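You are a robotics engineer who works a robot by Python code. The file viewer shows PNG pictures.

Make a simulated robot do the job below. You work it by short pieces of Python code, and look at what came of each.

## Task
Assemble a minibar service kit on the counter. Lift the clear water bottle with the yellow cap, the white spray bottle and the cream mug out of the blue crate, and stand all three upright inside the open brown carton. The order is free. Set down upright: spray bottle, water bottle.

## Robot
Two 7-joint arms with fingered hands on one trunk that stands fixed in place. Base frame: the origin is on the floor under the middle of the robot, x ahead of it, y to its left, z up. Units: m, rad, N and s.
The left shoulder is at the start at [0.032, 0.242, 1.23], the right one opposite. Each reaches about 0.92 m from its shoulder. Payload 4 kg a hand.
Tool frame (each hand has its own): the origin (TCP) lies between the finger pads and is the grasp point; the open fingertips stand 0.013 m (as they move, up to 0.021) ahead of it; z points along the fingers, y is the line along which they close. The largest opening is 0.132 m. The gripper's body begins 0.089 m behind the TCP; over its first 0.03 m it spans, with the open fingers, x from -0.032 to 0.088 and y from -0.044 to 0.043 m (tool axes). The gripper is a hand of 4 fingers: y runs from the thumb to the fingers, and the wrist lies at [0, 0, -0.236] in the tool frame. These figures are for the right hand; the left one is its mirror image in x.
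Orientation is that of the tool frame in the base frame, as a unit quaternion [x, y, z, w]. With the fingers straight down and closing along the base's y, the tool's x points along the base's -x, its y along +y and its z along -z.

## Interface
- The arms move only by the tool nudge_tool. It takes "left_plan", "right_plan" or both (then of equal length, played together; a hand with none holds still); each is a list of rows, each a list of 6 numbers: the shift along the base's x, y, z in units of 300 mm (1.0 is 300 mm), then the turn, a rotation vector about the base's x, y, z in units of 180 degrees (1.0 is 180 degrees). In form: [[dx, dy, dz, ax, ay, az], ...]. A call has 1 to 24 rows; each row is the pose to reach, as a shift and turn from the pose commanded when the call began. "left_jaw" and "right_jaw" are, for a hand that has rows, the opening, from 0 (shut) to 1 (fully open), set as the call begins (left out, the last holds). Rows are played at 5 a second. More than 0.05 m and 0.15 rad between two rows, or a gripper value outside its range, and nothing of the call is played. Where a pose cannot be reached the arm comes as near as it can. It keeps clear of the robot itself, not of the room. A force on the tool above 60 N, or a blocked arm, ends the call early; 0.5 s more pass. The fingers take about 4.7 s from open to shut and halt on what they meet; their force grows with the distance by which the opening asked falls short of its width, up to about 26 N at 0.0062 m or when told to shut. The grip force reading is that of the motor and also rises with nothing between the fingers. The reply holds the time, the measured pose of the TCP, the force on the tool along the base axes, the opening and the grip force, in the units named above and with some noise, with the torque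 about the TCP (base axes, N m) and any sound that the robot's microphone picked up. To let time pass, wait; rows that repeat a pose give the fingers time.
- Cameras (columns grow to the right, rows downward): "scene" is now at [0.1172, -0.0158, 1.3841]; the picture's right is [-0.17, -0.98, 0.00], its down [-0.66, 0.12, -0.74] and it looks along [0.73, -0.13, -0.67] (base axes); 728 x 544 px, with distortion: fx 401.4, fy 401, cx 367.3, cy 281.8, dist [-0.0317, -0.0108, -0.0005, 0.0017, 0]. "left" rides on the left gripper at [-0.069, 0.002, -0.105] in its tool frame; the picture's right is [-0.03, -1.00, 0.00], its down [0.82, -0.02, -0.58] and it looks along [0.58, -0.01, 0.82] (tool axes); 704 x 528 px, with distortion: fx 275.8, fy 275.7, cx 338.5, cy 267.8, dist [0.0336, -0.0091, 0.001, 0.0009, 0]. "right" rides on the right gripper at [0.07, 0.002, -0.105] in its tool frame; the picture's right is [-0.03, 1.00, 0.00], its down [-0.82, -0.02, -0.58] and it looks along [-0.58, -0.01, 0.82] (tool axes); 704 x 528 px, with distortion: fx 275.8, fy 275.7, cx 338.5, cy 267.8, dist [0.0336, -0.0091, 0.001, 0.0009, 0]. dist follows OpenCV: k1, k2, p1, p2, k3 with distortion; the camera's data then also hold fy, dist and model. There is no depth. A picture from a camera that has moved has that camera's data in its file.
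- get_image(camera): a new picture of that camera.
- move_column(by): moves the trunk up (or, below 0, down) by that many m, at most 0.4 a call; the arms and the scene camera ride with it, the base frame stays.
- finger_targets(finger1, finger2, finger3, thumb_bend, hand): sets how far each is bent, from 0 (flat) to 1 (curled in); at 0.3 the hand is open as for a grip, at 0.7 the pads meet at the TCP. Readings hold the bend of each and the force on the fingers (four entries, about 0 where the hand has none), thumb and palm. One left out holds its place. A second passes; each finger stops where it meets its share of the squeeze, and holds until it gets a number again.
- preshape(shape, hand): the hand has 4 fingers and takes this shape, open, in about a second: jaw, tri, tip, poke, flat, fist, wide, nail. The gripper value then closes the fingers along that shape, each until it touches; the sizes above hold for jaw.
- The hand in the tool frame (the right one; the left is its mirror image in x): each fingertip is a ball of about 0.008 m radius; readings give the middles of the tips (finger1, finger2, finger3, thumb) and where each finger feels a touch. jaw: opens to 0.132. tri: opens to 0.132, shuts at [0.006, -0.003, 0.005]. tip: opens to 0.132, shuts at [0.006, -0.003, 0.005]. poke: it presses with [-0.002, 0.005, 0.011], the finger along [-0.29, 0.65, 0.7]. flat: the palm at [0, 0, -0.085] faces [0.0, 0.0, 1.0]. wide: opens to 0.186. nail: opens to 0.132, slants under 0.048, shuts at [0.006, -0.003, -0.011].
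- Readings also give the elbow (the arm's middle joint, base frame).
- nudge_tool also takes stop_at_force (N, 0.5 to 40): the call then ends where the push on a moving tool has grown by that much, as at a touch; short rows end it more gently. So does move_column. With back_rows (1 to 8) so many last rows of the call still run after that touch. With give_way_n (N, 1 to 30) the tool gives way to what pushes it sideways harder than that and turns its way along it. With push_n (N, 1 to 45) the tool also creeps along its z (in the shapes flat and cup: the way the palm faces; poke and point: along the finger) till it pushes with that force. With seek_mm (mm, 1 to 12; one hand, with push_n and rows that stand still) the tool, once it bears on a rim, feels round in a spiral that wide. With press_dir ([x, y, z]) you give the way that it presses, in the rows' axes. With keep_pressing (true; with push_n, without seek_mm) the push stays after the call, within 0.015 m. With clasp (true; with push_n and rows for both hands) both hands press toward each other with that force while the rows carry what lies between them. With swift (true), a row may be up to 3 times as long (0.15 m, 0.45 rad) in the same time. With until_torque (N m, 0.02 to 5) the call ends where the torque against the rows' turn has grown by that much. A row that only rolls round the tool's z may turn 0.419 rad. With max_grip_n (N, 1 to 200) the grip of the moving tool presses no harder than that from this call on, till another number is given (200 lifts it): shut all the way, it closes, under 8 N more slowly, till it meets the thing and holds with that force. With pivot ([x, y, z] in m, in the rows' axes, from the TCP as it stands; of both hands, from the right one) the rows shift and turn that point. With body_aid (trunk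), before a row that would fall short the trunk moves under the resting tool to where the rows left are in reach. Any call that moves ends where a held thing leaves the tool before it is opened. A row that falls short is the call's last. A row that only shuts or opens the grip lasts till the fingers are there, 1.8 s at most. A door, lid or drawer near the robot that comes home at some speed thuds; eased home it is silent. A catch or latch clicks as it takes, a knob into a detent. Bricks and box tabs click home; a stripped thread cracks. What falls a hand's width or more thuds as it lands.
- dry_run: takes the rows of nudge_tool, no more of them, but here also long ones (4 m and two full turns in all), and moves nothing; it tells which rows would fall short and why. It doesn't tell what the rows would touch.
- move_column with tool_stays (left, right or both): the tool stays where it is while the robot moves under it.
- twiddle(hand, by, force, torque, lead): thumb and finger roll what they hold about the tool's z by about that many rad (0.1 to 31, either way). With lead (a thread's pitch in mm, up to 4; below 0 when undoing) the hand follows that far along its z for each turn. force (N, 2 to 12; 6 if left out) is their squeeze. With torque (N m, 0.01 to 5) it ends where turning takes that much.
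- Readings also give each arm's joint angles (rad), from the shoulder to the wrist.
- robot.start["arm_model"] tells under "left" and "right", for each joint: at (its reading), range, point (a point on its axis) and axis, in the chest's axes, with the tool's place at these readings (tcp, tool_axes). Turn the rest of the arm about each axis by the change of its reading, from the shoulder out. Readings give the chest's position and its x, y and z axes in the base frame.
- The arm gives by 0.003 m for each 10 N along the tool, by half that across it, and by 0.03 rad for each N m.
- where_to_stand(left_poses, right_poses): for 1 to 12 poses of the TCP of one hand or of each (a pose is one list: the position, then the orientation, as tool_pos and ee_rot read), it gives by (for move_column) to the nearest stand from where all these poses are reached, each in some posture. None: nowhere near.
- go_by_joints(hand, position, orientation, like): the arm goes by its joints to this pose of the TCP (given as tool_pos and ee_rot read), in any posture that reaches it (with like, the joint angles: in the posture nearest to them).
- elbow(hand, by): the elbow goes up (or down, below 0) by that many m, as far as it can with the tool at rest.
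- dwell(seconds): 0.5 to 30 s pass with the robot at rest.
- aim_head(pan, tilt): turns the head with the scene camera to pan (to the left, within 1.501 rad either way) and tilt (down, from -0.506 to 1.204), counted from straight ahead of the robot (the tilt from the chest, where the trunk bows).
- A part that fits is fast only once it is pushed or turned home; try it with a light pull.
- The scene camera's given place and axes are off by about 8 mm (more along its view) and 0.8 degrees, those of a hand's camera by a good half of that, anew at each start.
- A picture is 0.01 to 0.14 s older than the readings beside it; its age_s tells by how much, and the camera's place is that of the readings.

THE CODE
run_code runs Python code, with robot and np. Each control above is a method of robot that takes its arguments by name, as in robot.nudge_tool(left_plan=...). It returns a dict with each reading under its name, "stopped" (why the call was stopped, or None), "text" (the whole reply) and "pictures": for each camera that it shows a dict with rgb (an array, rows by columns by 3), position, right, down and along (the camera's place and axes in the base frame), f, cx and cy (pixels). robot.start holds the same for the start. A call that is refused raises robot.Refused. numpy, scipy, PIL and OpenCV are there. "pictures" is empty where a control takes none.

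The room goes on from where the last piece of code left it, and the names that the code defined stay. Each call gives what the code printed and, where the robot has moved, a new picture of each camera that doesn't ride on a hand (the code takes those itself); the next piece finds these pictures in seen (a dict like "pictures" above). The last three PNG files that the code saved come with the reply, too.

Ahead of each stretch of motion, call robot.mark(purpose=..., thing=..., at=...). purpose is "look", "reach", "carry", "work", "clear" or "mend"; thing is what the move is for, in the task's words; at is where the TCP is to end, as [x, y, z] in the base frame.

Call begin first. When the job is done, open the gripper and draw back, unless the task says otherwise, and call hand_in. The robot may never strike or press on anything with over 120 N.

Request:
begin()

```text
The code runs in /workdir/runs/start0.
time_s: 0.0
left_tool_pos: [0.464, 0.0804, 1.1906]
left_ee_rot: [0.0, 1.0, 0.0, -0.001]
left_contact_force: [0.1, -0.3, -0.8]
left_moment: [-0.01, -0.02, 0.01]
left_finger_gap: 0.1318
left_gripper_force: 0.1
left_shape: jaw
left_bend: [0.3, 0.3, 0.3, 0.3]
left_finger forces: [0.0, 0.0, 0.0, 0.0, 0.0, 0.0]
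left_fingertips: [[-0.0183, 0.0733, 0.0048], [0.0177, 0.0742, 0.0048], [0.0179, -0.0741, 0.0051], [-0.0186, -0.0747, 0.0046]]
left_joint angles: [1.866, 0.449, -1.332, 1.672, -1.299, 1.885, -0.276]
left_elbow: [0.3507, 0.3708, 1.3203]
right_tool_pos: [0.456, -0.2969, 1.1374]
right_ee_rot: [0.0, 1.0, 0.0, -0.001]
right_contact_force: [-0.5, 0.6, 0.0]
right_moment: [0.03, 0.01, -0.02]
right_finger_gap: 0.1318
right_gripper_force: 0.1
right_shape: jaw
right_bend: [0.3, 0.3, 0.3, 0.3]
right_finger forces: [0.1, 0.0, 0.1, 0.1, 0.1, 0.0]
right_fingertips: [[0.0178, 0.0739, 0.0043], [-0.018, 0.0746, 0.0056], [-0.0178, -0.0736, 0.0053], [0.0174, -0.0738, 0.0047]]
right_joint angles: [1.567, 0.958, -1.077, 1.881, 1.689, -2.011, -0.628]
right_elbow: [0.2567, -0.5159, 1.2347]
trunk travel left (down, up): [-0.456, 0.299]
chest position: [0.0134, 0.0014, 1.2283]
chest axes: [[0.999, -0.0002, -0.0456], [0.0002, 1.0, 0.0], [0.0456, 0.0, 0.999]]
head pan, tilt: [-0.175, 0.74]
at 0 s; pictures: scene
```

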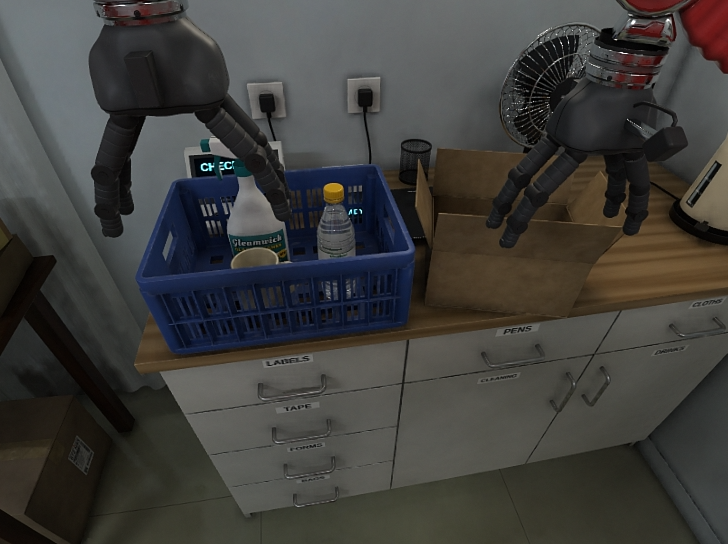

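```python
import numpy as np, cv2
from PIL import Image
print(robot.start.keys())
print(robot.start['arm_model'])
P={}
for c in ['scene','left','right']:
    r=robot.get_image(camera=c)
    p=r['pictures'][c]; P[c]=p
    print(c,{k:v for k,v in p.items() if k!='rgb'})
    im=Image.fromarray(p['rgb']); im=im.resize((im.width*2,im.height*2),Image.LANCZOS); im.save(c+'0.png')
```

```text
dict_keys(['stopped', 'text', 'time_s', 'left_tool_pos', 'left_ee_rot', 'left_contact_force', 'left_moment', 'left_finger_gap', 'left_gripper_force', 'left_shape', 'left_bend', 'left_finger forces', 'left_fingertips', 'left_joint angles', 'left_elbow', 'right_tool_pos', 'right_ee_rot', 'right_contact_force', 'right_moment', 'right_finger_gap', 'right_gripper_force', 'right_shape', 'right_bend', 'right_finger forces', 'right_fingertips', 'right_joint angles', 'right_elbow', 'trunk travel left (down, up)', 'chest position', 'chest axes', 'head pan, tilt', 'pictures', 'arm_model'])
{'left': {'at': [1.86628, 0.4489, -1.33204, 1.67185, -1.298, 1.88548, -0.27629], 'range': [[-1.15192, 2.96706], [-0.40143, 2.56563], [-2.56563, 2.56563], [0.03491, 2.51327], [-2.86234, 2.86234], [-2.00713, 2.00713], [-3.00197, 3.00197]], 'point': [[0.0188, 0.1705, 0.0015], [0.0188, 0.2424, 0.0015], [0.1102, 0.2885, 0.0294], [0.3338, 0.3689, 0.1053], [0.3869, 0.284, 0.148], [0.4415, 0.081, 0.2192], [0.444, 0.081, 0.1643]], 'axis': [[0.0, -1.0, 0.0], [-0.2921, 0.0, 0.9564], [-0.8616, -0.434, -0.2631], [0.382, -0.213, -0.8993], [-0.2457, 0.9147, -0.321], [0.9609, 0.2734, 0.0438], [-0.0455, 0.0001, 0.999]], 'slides': [False, False, False, False, False, False, False], 'tcp': [0.4522, 0.0809, -0.0169], 'tool_axes': [[-0.999, -0.0006, -0.0455], [-0.0006, 1.0, -0.0001], [0.0455, -0.0001, -0.999]]}, 'right': {'at': [1.56731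, 0.95819, -1.07739, 1.88164, 1.69, -2.01097, -0.62779], 'range': [[-1.15192, 2.96706], [-0.40143, 2.56563], [-2.56563, 2.56563], [0.03491, 2.51327], [-2.86234, 2.86234], [-2.00713, 2.00713], [-3.00197, 3.00197]], 'point': [[0.0188, -0.1704, 0.0015], [0.0188, -0.2424, 0.0015], [0.0798, -0.3291, 0.0013], [0.2444, -0.516, 0.0155], [0.3215, -0.4588, 0.0669], [0.435, -0.2962, 0.1667], [0.4375, -0.2962, 0.1117]], 'axis': [[0.0, -1.0, 0.0], [-0.0026, 0.0, -1.0], [0.575, -0.8181, -0.0015], [-0.3852, -0.2724, 0.8817], [0.5112, 0.7325, 0.4496], [0.8087, -0.5871, 0.037], [0.0455, -0.0002, -0.999]], 'slides': [False, False, False, False, False, False, False], 'tcp': [0.4457, -0.2963, -0.0694], 'tool_axes': [[-0.999, -0.0003, -0.0455], [-0.0003, 1.0, -0.0002], [0.0455, -0.0002, -0.999]]}}
scene {'position': array([ 0.1172, -0.0158,  1.3841]), 'right': array([-1.738e-01, -9.848e-01,  1.000e-04]), 'down': array([-0.6646,  0.1172, -0.738 ]), 'along': array([ 0.7267, -0.1284, -0.6748]), 'f': 401.4, 'cx': 367.3, 'cy': 281.8, 'fy': 401.0, 'dist': array([-0.0317, -0.0108, -0.0005,  0.0017,  0.    ]), 'model': 'radial', 'age_s': 0.025}
left {'position': array([0.5343, 0.0836, 1.2953]), 'right': array([ 0.0254, -0.9997,  0.0016]), 'down': array([-0.8147, -0.0198,  0.5794]), 'along': array([-0.5792, -0.0161, -0.815 ]), 'f': 275.8, 'cx': 338.5, 'cy': 267.8, 'fy': 275.7, 'dist': array([ 0.0336, -0.0091,  0.001 ,  0.0009,  0.    ]), 'model': 'radial', 'age_s': 0.041}
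right {'position': array([ 0.3871, -0.296 ,  1.2423]), 'right': array([2.420e-02, 9.997e-01, 4.000e-04]), 'down': array([ 0.8165, -0.02  ,  0.577 ]), 'along': array([ 0.5768, -0.0136, -0.8168]), 'f': 275.8, 'cx': 338.5, 'cy': 267.8, 'fy': 275.7, 'dist': array([ 0.0336, -0.0091,  0.001 ,  0.0009,  0.    ]), 'model': 'radial', 'age_s': 0.014}
at 0 s; pictures: scene0.png, left0.png, right0.png
```

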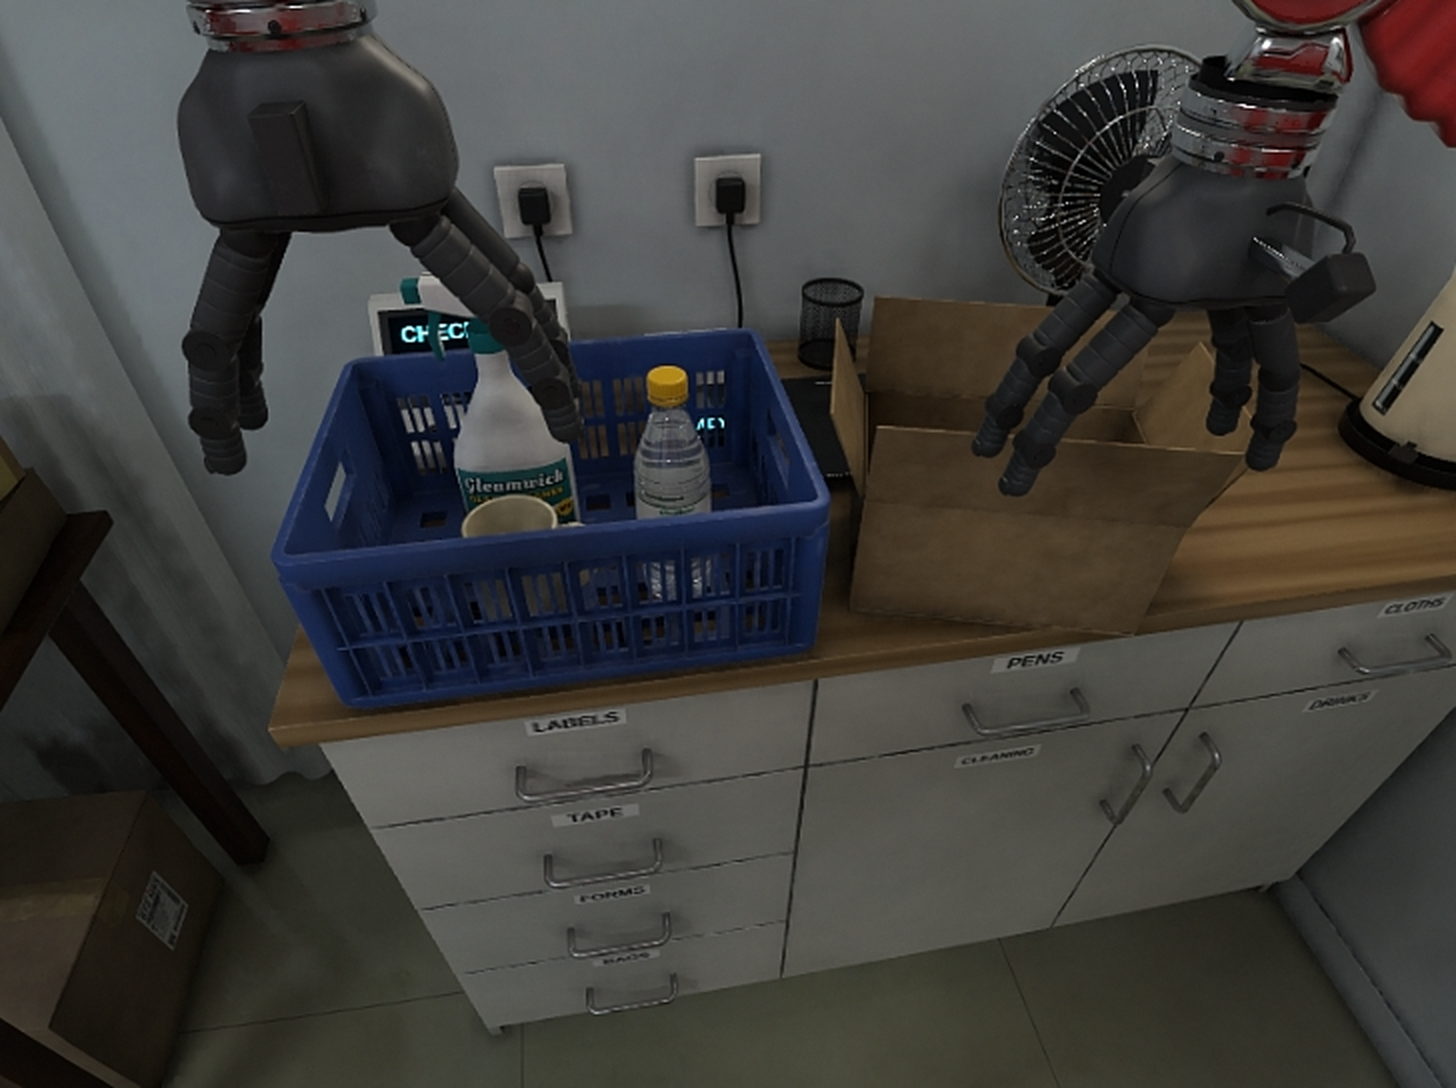

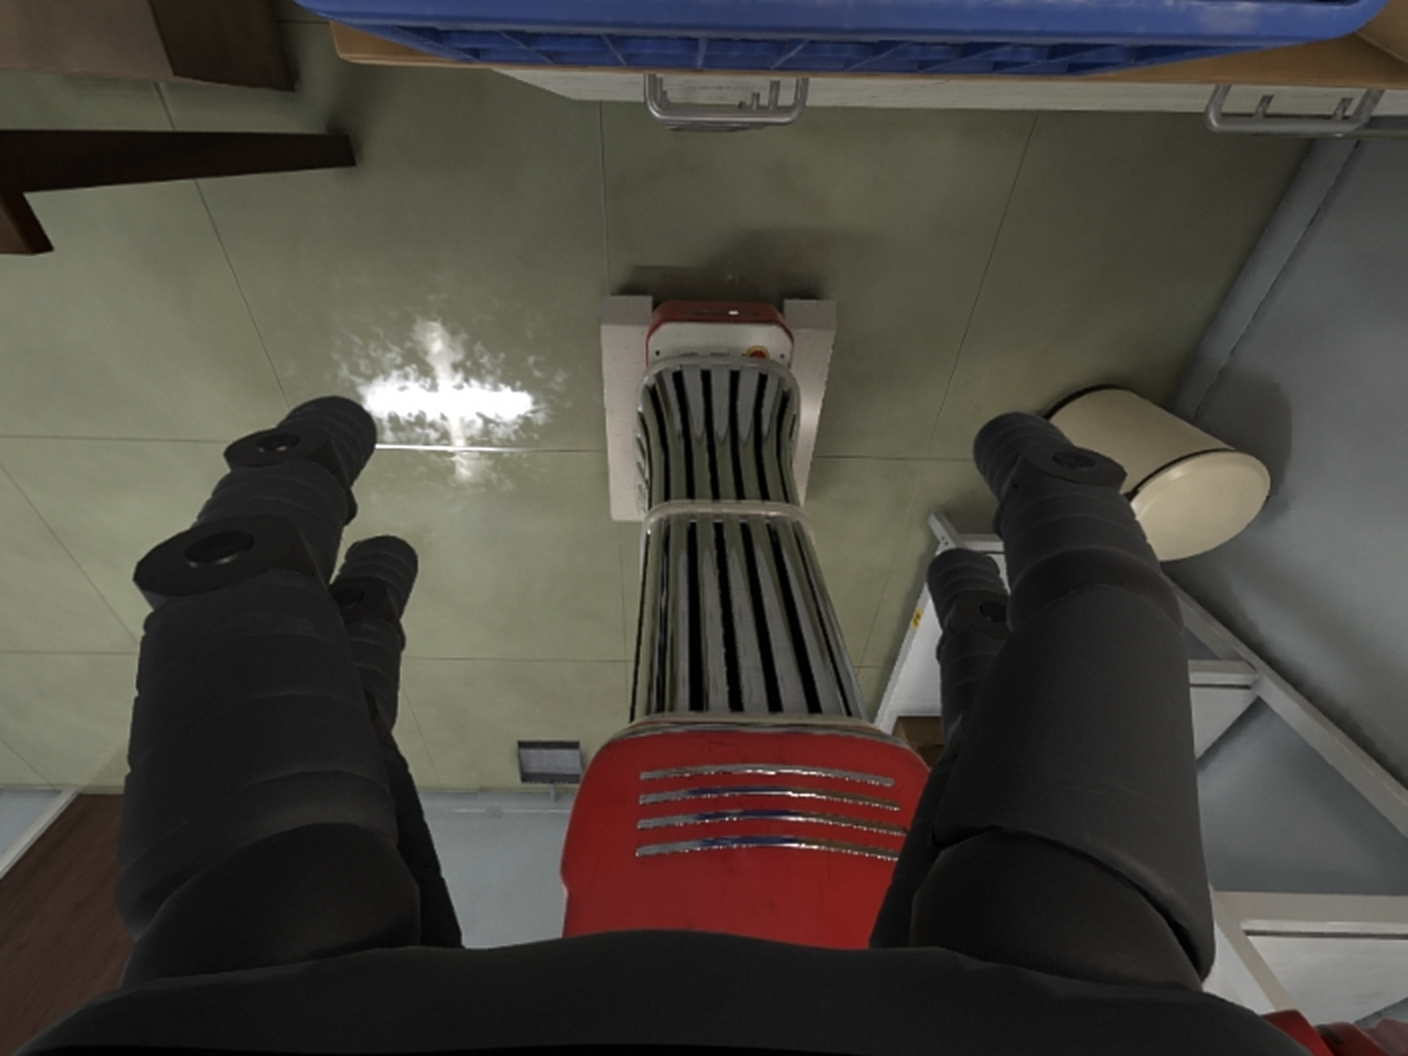

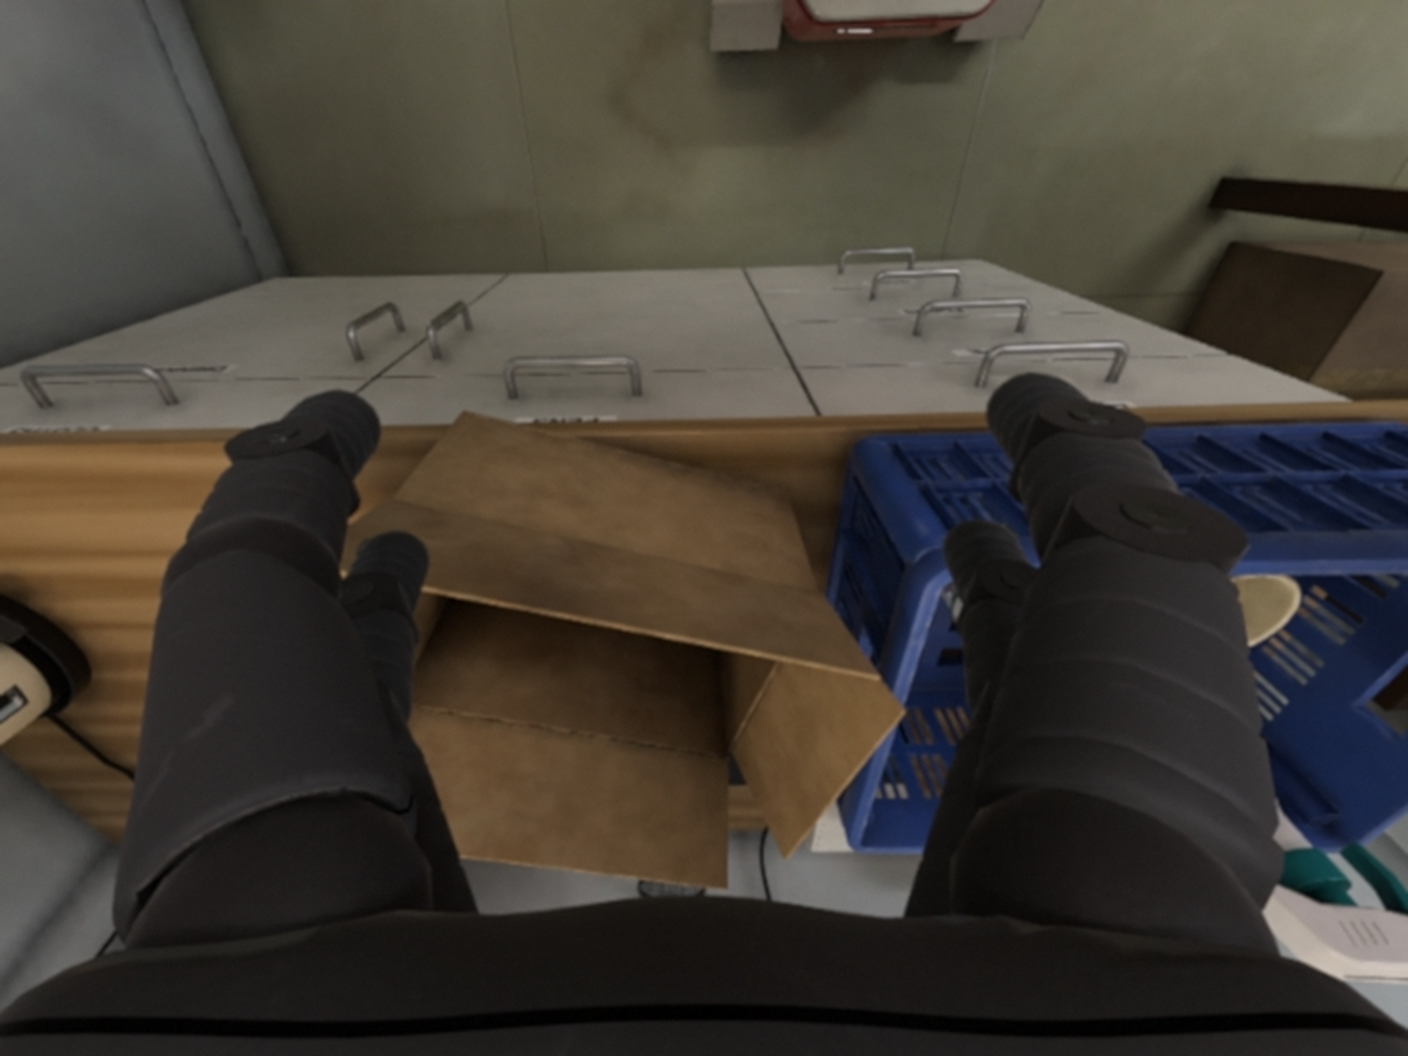

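```python
def Kof(p): return np.array([[p['f'],0,p['cx']],[0,p['fy'],p['cy']],[0,0,1.]])
def Rof(p): return np.array([p['right'],p['down'],p['along']])
def ray(p,uv,s=1):
    uv=(np.array(uv,float)+0.5)/s-0.5
    n=cv2.undistortPoints(uv.reshape(1,1,2),Kof(p),np.array(p['dist'])).ravel()
    d=Rof(p).T@np.array([n[0],n[1],1]); return np.array(p['position']),d/np.linalg.norm(d)
def tri(obs):
    A=np.zeros((3,3));b=np.zeros(3);rs=[]
    for o,d in obs:
        M=np.eye(3)-np.outer(d,d);A+=M;b+=M@o
    x=np.linalg.solve(A,b)
    return x,[np.linalg.norm((np.eye(3)-np.outer(d,d))@(x-o)) for o,d in obs]
def onz(p,uv,z,s=1):
    o,d=ray(p,uv,s); return o+d*(z-o[2])/d[2]
def proj(p,X,s=1):
    X=np.atleast_2d(np.array(X,float)); c=(X-np.array(p['position']))@Rof(p).T
    uv,_=cv2.projectPoints(c,np.zeros(3),np.zeros(3),Kof(p),np.array(p['dist']))
    return (uv.reshape(-1,2)+0.5)*s-0.5
def crop(p,box,s,name,gain=1.0,grid=True):
    im=Image.fromarray(np.clip(255*(p['rgb']/255.)**(1/gain),0,255).astype(np.uint8)).crop(box)
    im=im.resize((im.width*s,im.height*s),Image.BICUBIC); a=np.array(im).copy()
    if grid:
        st=20 if s<=4 else 10
        for u in range((box[0]//st+1)*st,box[2],st):
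            x=int((u-box[0]+.5)*s); cv2.line(a,(x,0),(x,8),(255,255,0),1); cv2.putText(a,str(u),(x-12,20),0,0.4,(255,255,0),1)
        for v in range((box[1]//st+1)*st,box[3],st):
            y=int((v-box[1]+.5)*s); cv2.line(a,(0,y),(8,y),(255,255,0),1); cv2.putText(a,str(v),(10,y+4),0,0.4,(255,255,0),1)
    Image.fromarray(a).save(name)
np.set_printoptions(precision=4,suppress=True)
S,Rr,L=P['scene'],P['right'],P['left']
for n,a,b in [('nbr',(1135,634),(464,412)),('nbl',(851,608),(790,497)),('nflapL',(877,428),(879,677)),('ntl',(864,503),(819,592)),('ntr',(1190,527),(394,499)),('fflapL',(875,297),(727,886)),('ftl',(868,391),(727,756)),('lflapN',(833,415),(904,711)),('lflapF',(838,319),(786,857)),('drawer gap',(817,680),(818,413))]:
    print(n,*tri([ray(S,a,2),ray(Rr,b,2)]))
crop(S,(130,120,430,370),5,'a.png',1.4)
crop(S,(400,120,660,330),5,'b.png',1.4)
crop(Rr,(400,190,704,510),4,'c.png',1.4)
```

```text
nbr [ 0.55   -0.4673  0.836 ] [np.float64(0.0029285130800017945), np.float64(0.002928513080001717)]
nbl [ 0.6202 -0.2116  0.8509] [np.float64(0.00564733732766551), np.float64(0.005647337327665562)]
nflapL [ 0.5954 -0.2054  1.0625] [np.float64(0.0027417165129516984), np.float64(0.0027417165129516117)]
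ntl [ 0.6196 -0.2123  0.973 ] [np.float64(0.002924146869459444), np.float64(0.002924146869459613)]
ntr [ 0.5474 -0.4657  0.9684] [np.float64(0.0037282094302413787), np.float64(0.003728209430241518)]
fflapL [ 0.8095 -0.2717  1.0636] [np.float64(0.0019708135819971337), np.float64(0.001970813581996876)]
ftl [ 0.785  -0.2664  0.9791] [np.float64(0.0032788037520664615), np.float64(0.003278803752066402)]
lflapN [ 0.6326 -0.183   1.0535] [np.float64(0.0029648269296602), np.float64(0.0029648269296605285)]
lflapF [ 0.7899 -0.231   1.054 ] [np.float64(0.0020155834971229834), np.float64(0.0020155834971231274)]
drawer gap [ 0.5811 -0.1777  0.7898] [np.float64(0.0019870998095980552), np.float64(0.001987099809597962)]
at 0 s; pictures: a.png, b.png, c.png
```

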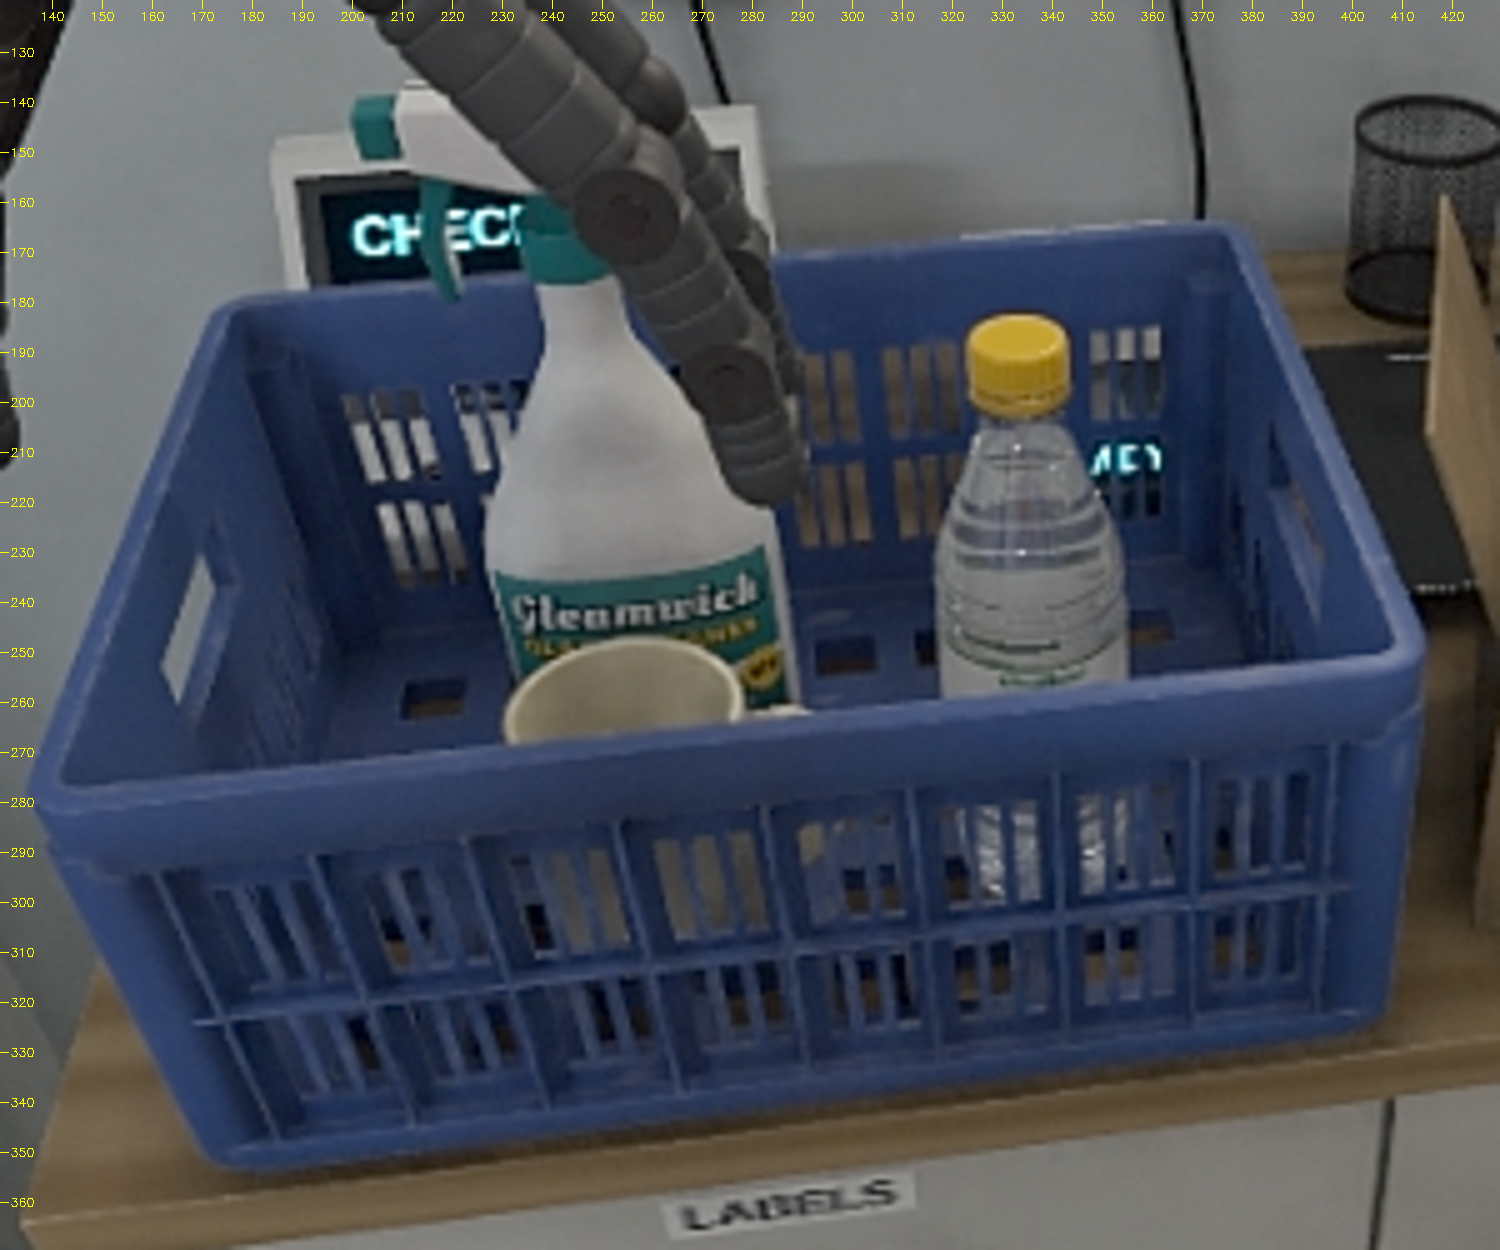

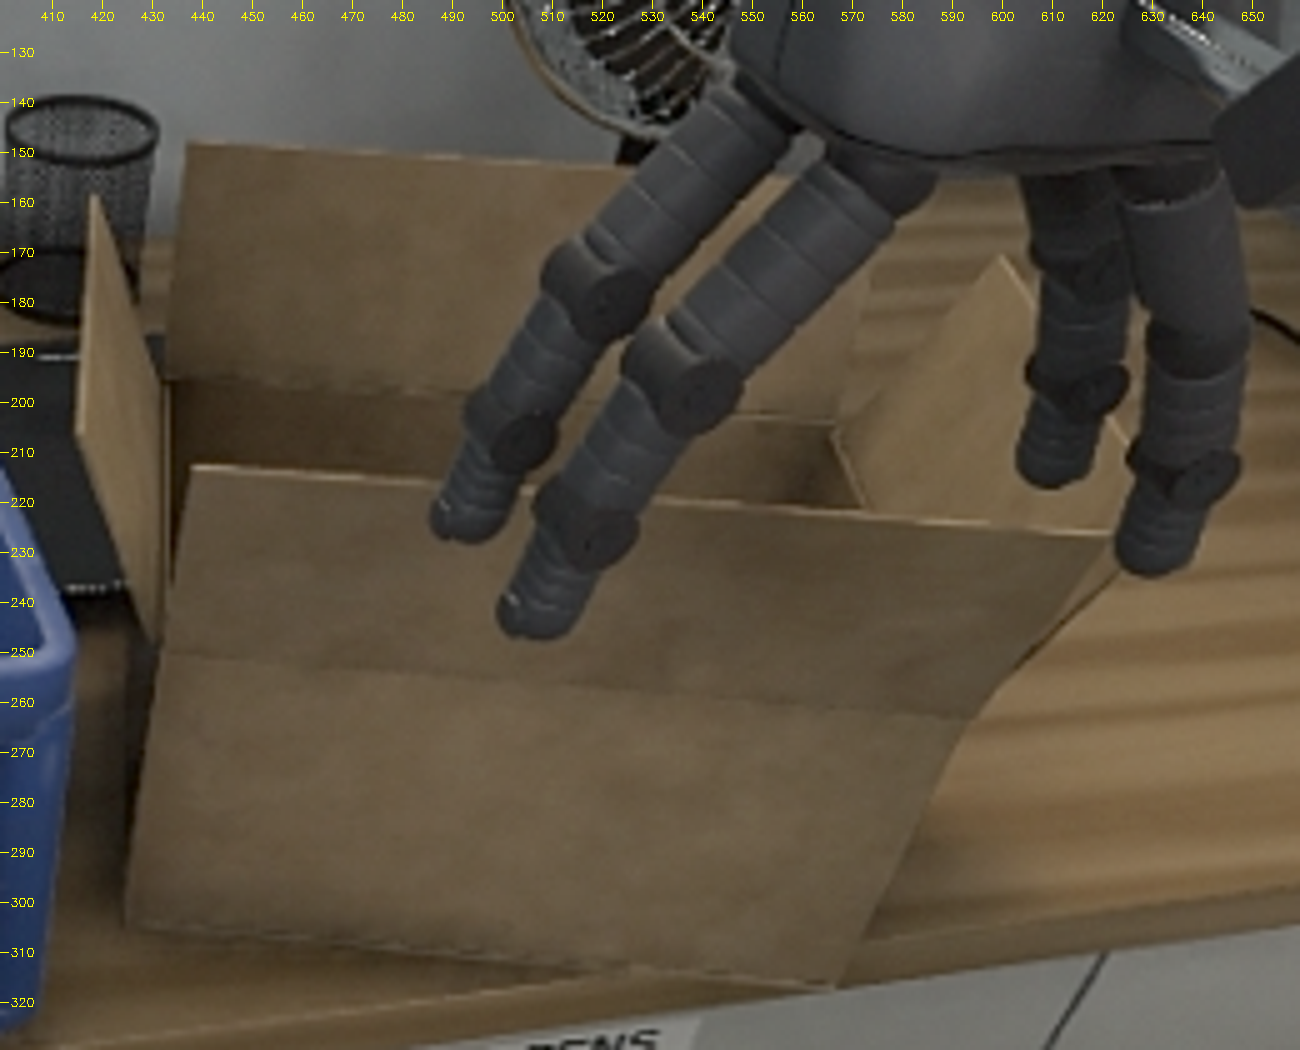

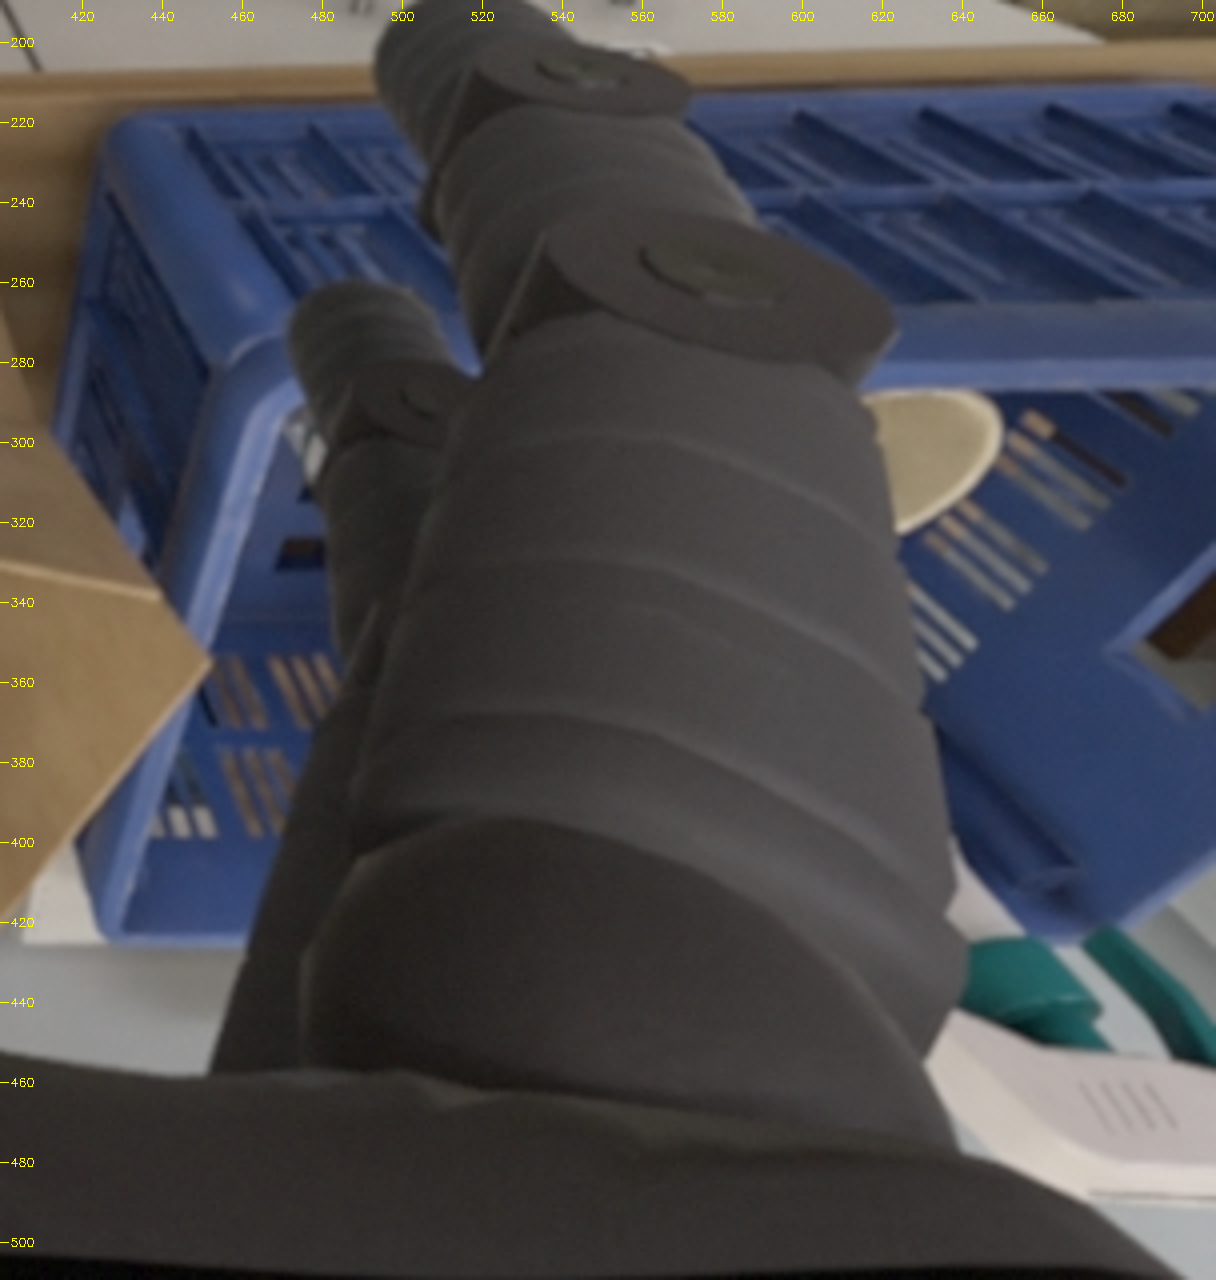

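```python
for n,a,b in [('c nr top',(411,250),(462,287)),('c fr top',(376,165),(427,423)),('c fl top',(176,180),(668,424)),('trig',(220,178),(674,422)),('c nr bot',(404,323),(429,220))]:
    print(n,*tri([ray(S,a),ray(Rr,b)]))
print('counter corner',*tri([ray(S,(134.5,364)),ray(L,(331,22),2)]))
for z in (0.98,0.99,1.0):
    print(z,[onz(S,u,z) for u in [(138,279),(412,250),(376,165),(176,180)]])
for z in (0.83,0.84,0.85):
    print(z,[onz(S,u,z) for u in [(172,352),(405,323),(134.5,364),(420,327)]])
print('mug')
for z in (0.92,0.93,0.94,0.95,0.96):
    a,b,c=onz(S,(230.5,265),z),onz(S,(278.5,260),z),onz(S,(256,247),z)
    print(z,(a+b)/2,np.linalg.norm(a-b),c, [onz(Rr,u,z) for u in [(650,298),(640,313),(625,322)]])
print('cap')
for z in (1.0,1.02,1.04,1.06,1.08):
    a,b=onz(S,(323,188.5),z),onz(S,(343.5,188),z); print(z,(a+b)/2,np.linalg.norm(a-b))
```

```text
c nr top [ 0.5825 -0.1657  1.0068] [np.float64(0.00019224776728632938), np.float64(0.0001922477672861692)]
c fr top [ 0.8564 -0.1639  1.0158] [np.float64(0.001745789008961798), np.float64(0.0017457890089618699)]
c fl top [0.8757 0.2292 1.0091] [np.float64(0.0002017101478929162), np.float64(0.00020171014789303594)]
trig [0.768  0.123  1.0584] [np.float64(0.0001405671938106775), np.float64(0.00014056719381037058)]
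c nr bot [ 0.5751 -0.1619  0.8511] [np.float64(0.001452523009546126), np.float64(0.0014525230095463269)]
counter corner [0.5861 0.3048 0.8207] [np.float64(0.003395193529955458), np.float64(0.0033951935299554818)]
0.98 [array([0.6192, 0.2508, 0.98  ]), array([ 0.6156, -0.178 ,  0.98  ]), array([ 0.9239, -0.1776,  0.98  ]), array([0.9342, 0.2481, 0.98  ])]
0.99 [array([0.6068, 0.2442, 0.99  ]), array([ 0.6033, -0.174 ,  0.99  ]), array([ 0.9039, -0.1736,  0.99  ]), array([0.9139, 0.2416, 0.99  ])]
1.0 [array([0.5944, 0.2376, 1.    ]), array([ 0.5909, -0.17  ,  1.    ]), array([ 0.884 , -0.1695,  1.    ]), array([0.8937, 0.235 , 1.    ])]
0.83 [array([0.5949, 0.2438, 0.83  ]), array([ 0.5911, -0.17  ,  0.83  ]), array([0.579 , 0.3033, 0.83  ]), array([ 0.5769, -0.1945,  0.83  ])]
0.84 [array([0.5863, 0.2391, 0.84  ]), array([ 0.5826, -0.1672,  0.84  ]), array([0.5706, 0.2976, 0.84  ]), array([ 0.5686, -0.1913,  0.84  ])]
0.85 [array([0.5777, 0.2345, 0.85  ]), array([ 0.574 , -0.1644,  0.85  ]), array([0.5623, 0.2918, 0.85  ]), array([ 0.5603, -0.1881,  0.85  ])]
mug
0.92 [0.7037 0.0884 0.92  ] 0.08600971849004603 [0.7503 0.0873 0.92  ] [array([0.6811, 0.1646, 0.92  ]), array([0.7123, 0.1683, 0.92  ]), array([0.7322, 0.1566, 0.92  ])]
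0.93 [0.6911 0.0862 0.93  ] 0.08415646017308746 [0.7367 0.085  0.93  ] [array([0.672 , 0.1503, 0.93  ]), array([0.7022, 0.1539, 0.93  ]), array([0.7215, 0.1426, 0.93  ])]
0.94 [0.6784 0.0839 0.94  ] 0.08230320185612892 [0.723  0.0828 0.94  ] [array([0.6628, 0.136 , 0.94  ]), array([0.6922, 0.1394, 0.94  ]), array([0.7108, 0.1285, 0.94  ])]
0.95 [0.6658 0.0817 0.95  ] 0.0804499435391704 [0.7094 0.0806 0.95  ] [array([0.6537, 0.1217, 0.95  ]), array([0.6821, 0.125 , 0.95  ]), array([0.7001, 0.1145, 0.95  ])]
0.96 [0.6532 0.0794 0.96  ] 0.07859668522221186 [0.6958 0.0784 0.96  ] [array([0.6446, 0.1075, 0.96  ]), array([0.672 , 0.1106, 0.96  ]), array([0.6894, 0.1005, 0.96  ])]
cap
1.0 [ 0.803  -0.0709  1.    ] 0.03910393812370039
1.02 [ 0.7673 -0.068   1.02  ] 0.03706780492277873
1.04 [ 0.7316 -0.0651  1.04  ] 0.03503167172185706
1.06 [ 0.6959 -0.0623  1.06  ] 0.03299553852093541
1.08 [ 0.6602 -0.0594  1.08  ] 0.030959405320013768
at 0 s; pictures: none, as the robot has not moved
```

```python
from scipy.spatial.transform import Rotation as Ro, Slerp
def Rtool(yaw,tilt,flip=True,roll=0):
    # fingers point down, tilted by 'tilt' toward heading 'yaw'; flip: tool x forward/up
    R0=Ro.from_quat([0,1,0,0])
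    if flip: R0=R0*Ro.from_euler('z',180,degrees=True)
    return Ro.from_euler('z',yaw,degrees=True)*Ro.from_euler('y',-tilt,degrees=True)*R0*Ro.from_euler('z',roll,degrees=True)
def pose(p,R): return list(map(float,p))+list(map(float,R.as_quat()))
for name,p,yaw in [('spray',(0.76,0.07,1.08),20),('mug',(0.666,0.082,0.92),20),('water',(0.70,-0.062,1.04),15),('carton',(0.70,-0.37,0.92),-15)]:
    for t in (0,15,25,35,45,60):
        r=robot.where_to_stand(right_poses=[pose(p,Rtool(yaw,t))])
        print(name,t,r['text'][:200].replace('\n',' | '))
for name,p,yaw in [('spray',(0.76,0.07,1.08),-10),('carton',(0.68,-0.29,1.05),-35)]:
    for t in (0,15,25,35,45,60):
        r=robot.where_to_stand(left_poses=[pose(p,Rtool(yaw,t,False))])
        print('L',name,t,r['text'][:200].replace('\n',' | '))
```

```text
spray 0 by: None
spray 15 by: None
spray 25 by: None
spray 35 by: None
spray 45 by: 0.0
spray 60 by: -0.1
mug 0 by: None
mug 15 by: -0.2
mug 25 by: -0.1
mug 35 by: 0.0
mug 45 by: 0.0
mug 60 by: 0.0
water 0 by: None
water 15 by: 0.0
water 25 by: 0.0
water 35 by: 0.0
water 45 by: 0.0
water 60 by: 0.0
carton 0 by: None
carton 15 by: -0.2
carton 25 by: -0.2
carton 35 by: -0.1
carton 45 by: 0.0
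carton 60 by: 0.0
L spray 0 by: None
L spray 15 by: None
L spray 25 by: None
L spray 35 by: 0.0
L spray 45 by: 0.0
L spray 60 by: 0.0
L carton 0 by: None
L carton 15 by: None
L carton 25 by: None
L carton 35 by: None
L carton 45 by: None
L carton 60 by: -0.1
at 0 s; pictures: scene
```

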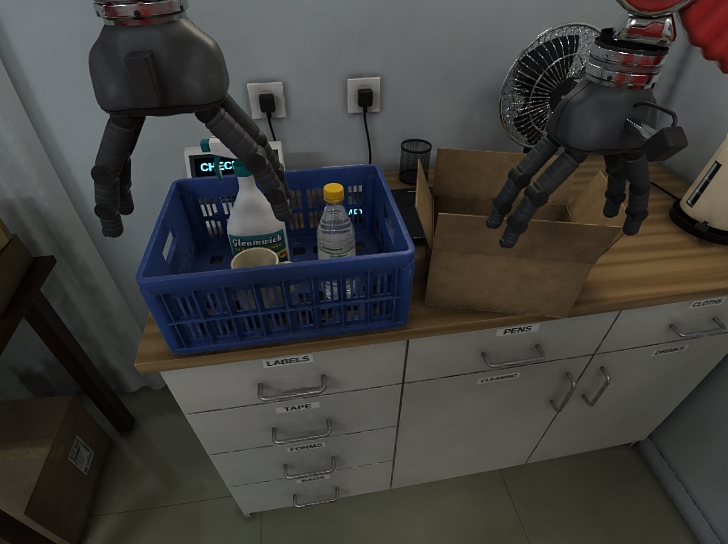

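```python
from scipy.optimize import least_squares
AM=robot.start['arm_model']
chest=[np.array(robot.start['chest position']),np.array(robot.start['chest axes']).T]
def rot(a,t):
    a=np.array(a,float);a/=np.linalg.norm(a);K=np.array([[0,-a[2],a[1]],[a[2],0,-a[0]],[-a[1],a[0],0]])
    return np.eye(3)+np.sin(t)*K+(1-np.cos(t))*K@K
def fk(q,h='right',ch=None):
    ch=ch or chest;m=AM[h];R=np.eye(3);t=np.zeros(3);pts=[]
    for i in range(7):
        p=np.array(m['point'][i]);pts.append(ch[0]+ch[1]@(R@p+t))
        Ri=rot(m['axis'][i],q[i]-m['at'][i]);t=R@(p-Ri@p)+t;R=R@Ri
    return ch[0]+ch[1]@(R@np.array(m['tcp'])+t),ch[1]@R@np.array(m['tool_axes']).T,pts
def ik(p,Rt,q0,h='right',dz=0,w=0.003):
    ch=[chest[0]+[0,0,dz],chest[1]];rg=np.array(AM[h]['range']);Rm=Rt.as_matrix()
    q0=np.clip(q0,rg[:,0]+.021,rg[:,1]-.021)
    def f(q):
        a,b,_=fk(q,h,ch);return np.r_[a-p,0.3*Ro.from_matrix(b@Rm.T).as_rotvec(),w*(q-q0)]
    s=least_squares(f,q0,bounds=(rg[:,0]+.02,rg[:,1]-.02),max_nfev=60)
    return s.x,np.linalg.norm(s.fun[:6]),fk(s.x,h,ch)[2]
q0=np.array(robot.start['right_joint angles']);print(fk(q0)[:2])
for name,p,yaw in [('spray',(0.76,0.07,1.08),20),('spray0',(0.76,0.07,1.08),0),('sprayup',(0.76,0.07,1.32),20),('mug',(0.666,0.082,0.92),20),('mugup',(0.666,0.082,1.16),20),('water',(0.70,-0.062,1.04),15),('waterup',(0.70,-0.062,1.28),15),('carton',(0.70,-0.37,0.92),-15),('cartonH',(0.70,-0.37,1.06),-15)]:
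    for t in (15,25,35,45,60,75):
        qq=q0.copy();qq[6]+=np.pi
        q,e,pts=ik(np.array(p),Rtool(yaw,t),qq)
        print(name,t,round(e,4),q.round(2),pts[3].round(2),round(np.linalg.norm(pts[5]-pts[1]),3))
```

```text
(array([ 0.4557, -0.2951,  1.1387]), array([[-1.0001,  0.0005,  0.0004],
       [ 0.0005,  1.    , -0.0003],
       [-0.0004, -0.0003, -1.0001]]))
spray 15 0.041 [ 1.71 -0.32 -1.35  0.19  1.35 -1.35  1.73] [ 0.36 -0.1   1.27] 0.683
spray 25 0.0097 [ 1.7  -0.32 -1.38  0.2   1.35 -1.23  1.75] [ 0.36 -0.1   1.26] 0.683
spray 35 0.0002 [ 1.62 -0.07 -1.39  0.73  1.17 -1.15  2.06] [ 0.38 -0.19  1.24] 0.657
spray 45 0.0001 [ 1.56  0.06 -1.39  1.01  0.95 -1.05  2.26] [ 0.39 -0.23  1.21] 0.625
spray 60 0.0001 [ 1.44  0.16 -1.37  1.25  0.56 -0.92  2.52] [ 0.38 -0.27  1.17] 0.588
spray 75 0.0001 [ 1.29  0.2  -1.33  1.35  0.11 -0.81  2.75] [ 0.37 -0.28  1.12] 0.57
spray0 15 0.0451 [ 1.71 -0.35 -1.41  0.19  1.32 -1.37  2.1 ] [ 0.35 -0.09  1.27] 0.683
spray0 25 0.0167 [ 1.7  -0.37 -1.46  0.19  1.27 -1.27  2.15] [ 0.35 -0.09  1.26] 0.683
spray0 35 0.0003 [ 1.66 -0.21 -1.48  0.57  1.09 -1.22  2.41] [ 0.37 -0.14  1.25] 0.67
spray0 45 0.0001 [ 1.61 -0.08 -1.5   0.88  0.85 -1.2   2.65] [ 0.38 -0.18  1.23] 0.641
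spray0 60 0.0001 [ 1.53 -0.   -1.53  1.12  0.48 -1.18  2.9 ] [ 0.38 -0.21  1.2 ] 0.609
spray0 75 0.0002 [ 1.34  0.02 -1.41  1.21 -0.01 -1.19  2.98] [ 0.37 -0.22  1.14] 0.595
sprayup 15 0.0899 [ 2.03 -0.29 -1.17  0.18  1.32 -1.56  1.72] [ 0.33 -0.11  1.37] 0.683
sprayup 25 0.0576 [ 2.03 -0.29 -1.21  0.18  1.34 -1.45  1.72] [ 0.33 -0.11  1.37] 0.683
sprayup 35 0.0257 [ 2.03 -0.29 -1.27  0.19  1.37 -1.33  1.73] [ 0.33 -0.11  1.37] 0.683
sprayup 45 0.0005 [ 1.97 -0.16 -1.3   0.48  1.3  -1.23  1.9 ] [ 0.35 -0.15  1.36] 0.675
sprayup 60 0.0001 [ 1.84  0.07 -1.29  1.02  0.99 -1.09  2.25] [ 0.38 -0.24  1.32] 0.623
sprayup 75 0.0001 [ 1.72  0.17 -1.27  1.27  0.62 -0.97  2.5 ] [ 0.38 -0.27  1.27] 0.584
mug 15 0.0002 [ 1.43 -0.12 -1.45  0.75  1.21 -1.3   2.11] [ 0.37 -0.17  1.17] 0.655
mug 25 0.0001 [ 1.38  0.02 -1.46  1.05  1.03 -1.21  2.3 ] [ 0.38 -0.22  1.15] 0.619
mug 35 0.0001 [ 1.33  0.1  -1.47  1.25  0.81 -1.13  2.47] [ 0.37 -0.25  1.13] 0.588
mug 45 0.0001 [ 1.26  0.17 -1.47  1.38  0.56 -1.06  2.61] [ 0.36 -0.27  1.11] 0.564
mug 60 0.0001 [ 1.14  0.22 -1.47  1.48  0.14 -0.97  2.82] [ 0.35 -0.29  1.07] 0.543
mug 75 0.0002 [ 0.95  0.23 -1.39  1.48 -0.34 -0.87  2.98] [ 0.31 -0.29  1.02] 0.545
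mugup 15 0.0004 [ 1.81 -0.2  -1.32  0.58  1.39 -1.61  2.  ] [ 0.37 -0.14  1.3 ] 0.669
mugup 25 0.0001 [ 1.75 -0.02 -1.31  0.98  1.28 -1.51  2.21] [ 0.38 -0.2   1.28] 0.629
mugup 35 0.0001 [ 1.7   0.08 -1.32  1.24  1.13 -1.41  2.36] [ 0.39 -0.24  1.27] 0.59
mugup 45 0.0001 [ 1.64  0.16 -1.32  1.43  0.94 -1.33  2.49] [ 0.39 -0.27  1.24] 0.555
mugup 60 0.0001 [ 1.53  0.24 -1.33  1.63  0.6  -1.24  2.65] [ 0.38 -0.29  1.21] 0.511
mugup 75 0.0001 [ 1.41  0.28 -1.35  1.74  0.21 -1.16  2.8 ] [ 0.37 -0.31  1.16] 0.486
water 15 0.0001 [ 1.58  0.19 -1.34  0.96  1.29 -1.5   2.06] [ 0.39 -0.28  1.22] 0.631
water 25 0.0001 [ 1.52  0.31 -1.33  1.23  1.16 -1.38  2.2 ] [ 0.38 -0.32  1.2 ] 0.592
water 35 0.0 [ 1.47  0.4  -1.33  1.42  0.99 -1.28  2.33] [ 0.37 -0.35  1.19] 0.556
water 45 0.0001 [ 1.39  0.47 -1.32  1.57  0.79 -1.18  2.45] [ 0.35 -0.37  1.16] 0.525
water 60 0.0001 [ 1.25  0.53 -1.29  1.72  0.42 -1.05  2.61] [ 0.33 -0.39  1.12] 0.492
water 75 0.0001 [ 1.1   0.55 -1.26  1.76 -0.01 -0.92  2.8 ] [ 0.31 -0.4   1.08] 0.48
waterup 15 0.0052 [ 2.02 -0.14 -1.31  0.22  1.43 -1.73  1.68] [ 0.35 -0.16  1.37] 0.683
waterup 25 0.0002 [ 1.93  0.14 -1.25  0.82  1.37 -1.65  1.99] [ 0.37 -0.26  1.35] 0.648
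waterup 35 0.0001 [ 1.86  0.27 -1.22  1.13  1.27 -1.54  2.14] [ 0.37 -0.31  1.32] 0.607
waterup 45 0.0001 [ 1.8   0.37 -1.2   1.36  1.13 -1.43  2.26] [ 0.36 -0.34  1.3 ] 0.568
waterup 60 0.0 [ 1.69  0.47 -1.18  1.61  0.87 -1.28  2.42] [ 0.36 -0.38  1.26] 0.515
waterup 75 0.0001 [ 1.55  0.54 -1.16  1.78  0.53 -1.15  2.57] [ 0.35 -0.4   1.22] 0.476
carton 15 0.0001 [ 1.37  0.66 -1.32  1.02  1.2  -1.33  2.19] [ 0.32 -0.43  1.16] 0.624
carton 25 0.0001 [ 1.3   0.76 -1.31  1.25  1.04 -1.22  2.35] [ 0.3  -0.46  1.15] 0.588
carton 35 0.0001 [ 1.23  0.83 -1.3   1.42  0.84 -1.12  2.52] [ 0.28 -0.48  1.14] 0.557
carton 45 0.0001 [ 1.15  0.88 -1.28  1.53  0.59 -1.04  2.68] [ 0.26 -0.49  1.12] 0.533
carton 60 0.0001 [ 1.02  0.9  -1.27  1.62  0.16 -0.96  2.96] [ 0.24 -0.5   1.1 ] 0.513
carton 75 0.0002 [ 0.63  0.78 -0.84  1.61 -0.34 -0.87  2.98] [ 0.2  -0.47  1.02] 0.516
cartonH 15 0.0001 [ 1.58  0.66 -1.28  1.03  1.26 -1.56  2.17] [ 0.33 -0.44  1.23] 0.622
cartonH 25 0.0 [ 1.51  0.77 -1.26  1.28  1.14 -1.46  2.3 ] [ 0.31 -0.47  1.21] 0.582
cartonH 35 0.0 [ 1.45  0.85 -1.24  1.47  0.98 -1.35  2.43] [ 0.28 -0.49  1.2 ] 0.546
cartonH 45 0.0001 [ 1.37  0.92 -1.23  1.62  0.79 -1.26  2.56] [ 0.27 -0.5   1.18] 0.514
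cartonH 60 0.0001 [ 1.24  0.97 -1.22  1.77  0.44 -1.14  2.77] [ 0.24 -0.52  1.16] 0.479
cartonH 75 0.0001 [ 1.08  0.98 -1.18  1.82  0.01 -1.07  2.98] [ 0.23 -0.52  1.13] 0.465
at 0 s; pictures: none, as the robot has not moved
```

```python
from scipy.interpolate import CubicSpline, PchipInterpolator
cmd={h:[np.array(robot.start[h+'_tool_pos']),Ro.from_quat(robot.start[h+'_ee_rot'])] for h in ('left','right')}
def path(h,wps,n=None,v=0.04,w=0.13,ease=True):
    # smooth path through waypoints [(pos,rot),...]
    ps=[cmd[h][0]]+[np.array(a,float) for a,b in wps];Rs=[cmd[h][1]]
    for a,b in wps: Rs.append(b if b is not None else Rs[-1])
    d=[max(np.linalg.norm(ps[i+1]-ps[i])/v,(Rs[i+1]*Rs[i].inv()).magnitude()/w,1e-3) for i in range(len(wps))]
    s=np.r_[0,np.cumsum(d)]
    if n is None: n=max(2,int(np.ceil(s[-1]+(1.5 if ease else 0))))
    wt=np.ones(n)
    if ease and n>=4: wt[0]=wt[-1]=0.45;wt[1]=wt[-2]=0.85
    u=np.minimum(np.cumsum(wt)/wt.sum()*s[-1],s[-1])
    pp=PchipInterpolator(s,np.array(ps))(u);rr=Slerp(s,Ro.concatenate(Rs))(u)
    return [(pp[i],rr[i]) for i in range(n)]
def rows(h,pl):
    return [list(map(float,np.r_[(p-cmd[h][0])/0.3,(R*cmd[h][1].inv()).as_rotvec()/np.pi])) for p,R in pl]
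def show(r,h='right'):
    print('t',r['time_s'],'stopped',r['stopped'])
    for k in ['tool_pos','ee_rot','contact_force','moment','finger_gap','gripper_force','bend','finger forces','fingertips','joint angles']: print(' ',k,r.get(h+'_'+k))
    ex={k:v for k,v in r.items() if k not in robot.start};print('  chest',r.get('chest position'),ex)
def go(right=None,left=None,**kw):
    global last
    a={}
    if right: a['right_plan']=rows('right',right)
    if left: a['left_plan']=rows('left',left)
    r=robot.nudge_tool(**a,**kw);last=r
    for h,pl in (('right',right),('left',left)):
        if pl:
            cmd[h]=[pl[-1][0].copy(),pl[-1][1]] if not r['stopped'] else [np.array(r[h+'_tool_pos']),Ro.from_quat(r[h+'_ee_rot'])]
            show(r,h)
    return r
def snap(tag,cams=('left','right'),gain=1.3,s=2):
    out={}
    for c in ('scene','left','right'):
        p=robot.get_image(camera=c)['pictures'][c];out[c]=p
        if c in cams: crop(p,(0,0,p['rgb'].shape[1],p['rgb'].shape[0]),s,f'{c}_{tag}.png',gain,grid=False)
    return out
pr=path('right',[((0.62,-0.21,1.19),Rtool(15,15,roll=-35))],n=19)
pl=path('left',[((0.60,0.32,1.19),Rtool(0,12,False,roll=-100))],n=19)
print(robot.dry_run(right_plan=rows('right',pr),left_plan=rows('left',pl))['text'])
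print(rows('right',pr)[-1],rows('left',pl)[-1])
for h,pp in (('right',pr),('left',pl)):
    q=np.array(robot.start[h+'_joint angles'])
    for p,R in pp: q,e,pts=ik(p,R,q,h)
    print(h,q,e,pts[3])
```

```text
every row is in reach
left fingertips at the last pose, as now bent (base frame): [[0.526, 0.325, 1.17], [0.533, 0.29, 1.171], [0.675, 0.316, 1.201], [0.669, 0.351, 1.2]]
right fingertips at the last pose, as now bent (base frame): [[0.686, -0.243, 1.201], [0.664, -0.271, 1.194], [0.554, -0.175, 1.172], [0.576, -0.147, 1.179]]
[0.5466666666666666, 0.2896666666666667, 0.17533333333333329, 0.10188781539564017, -0.01842649349457091, -0.7173416192653282] [0.4533333333333332, 0.7986666666666669, -0.00200000000000052, -0.057601647483616805, -0.0492620812895285, 0.5533655908783095]
right [ 1.72    0.5986 -1.1764  1.3914  1.4389 -1.8051  1.4621] 2.110631871591752e-06 [ 0.3374 -0.4167  1.2729]
left [ 1.8855  0.8063 -1.4352  1.41   -1.5578  1.7545  0.7824] 9.608089525285662e-07 [0.2884 0.4779 1.3041]
at 0 s; pictures: scene
```

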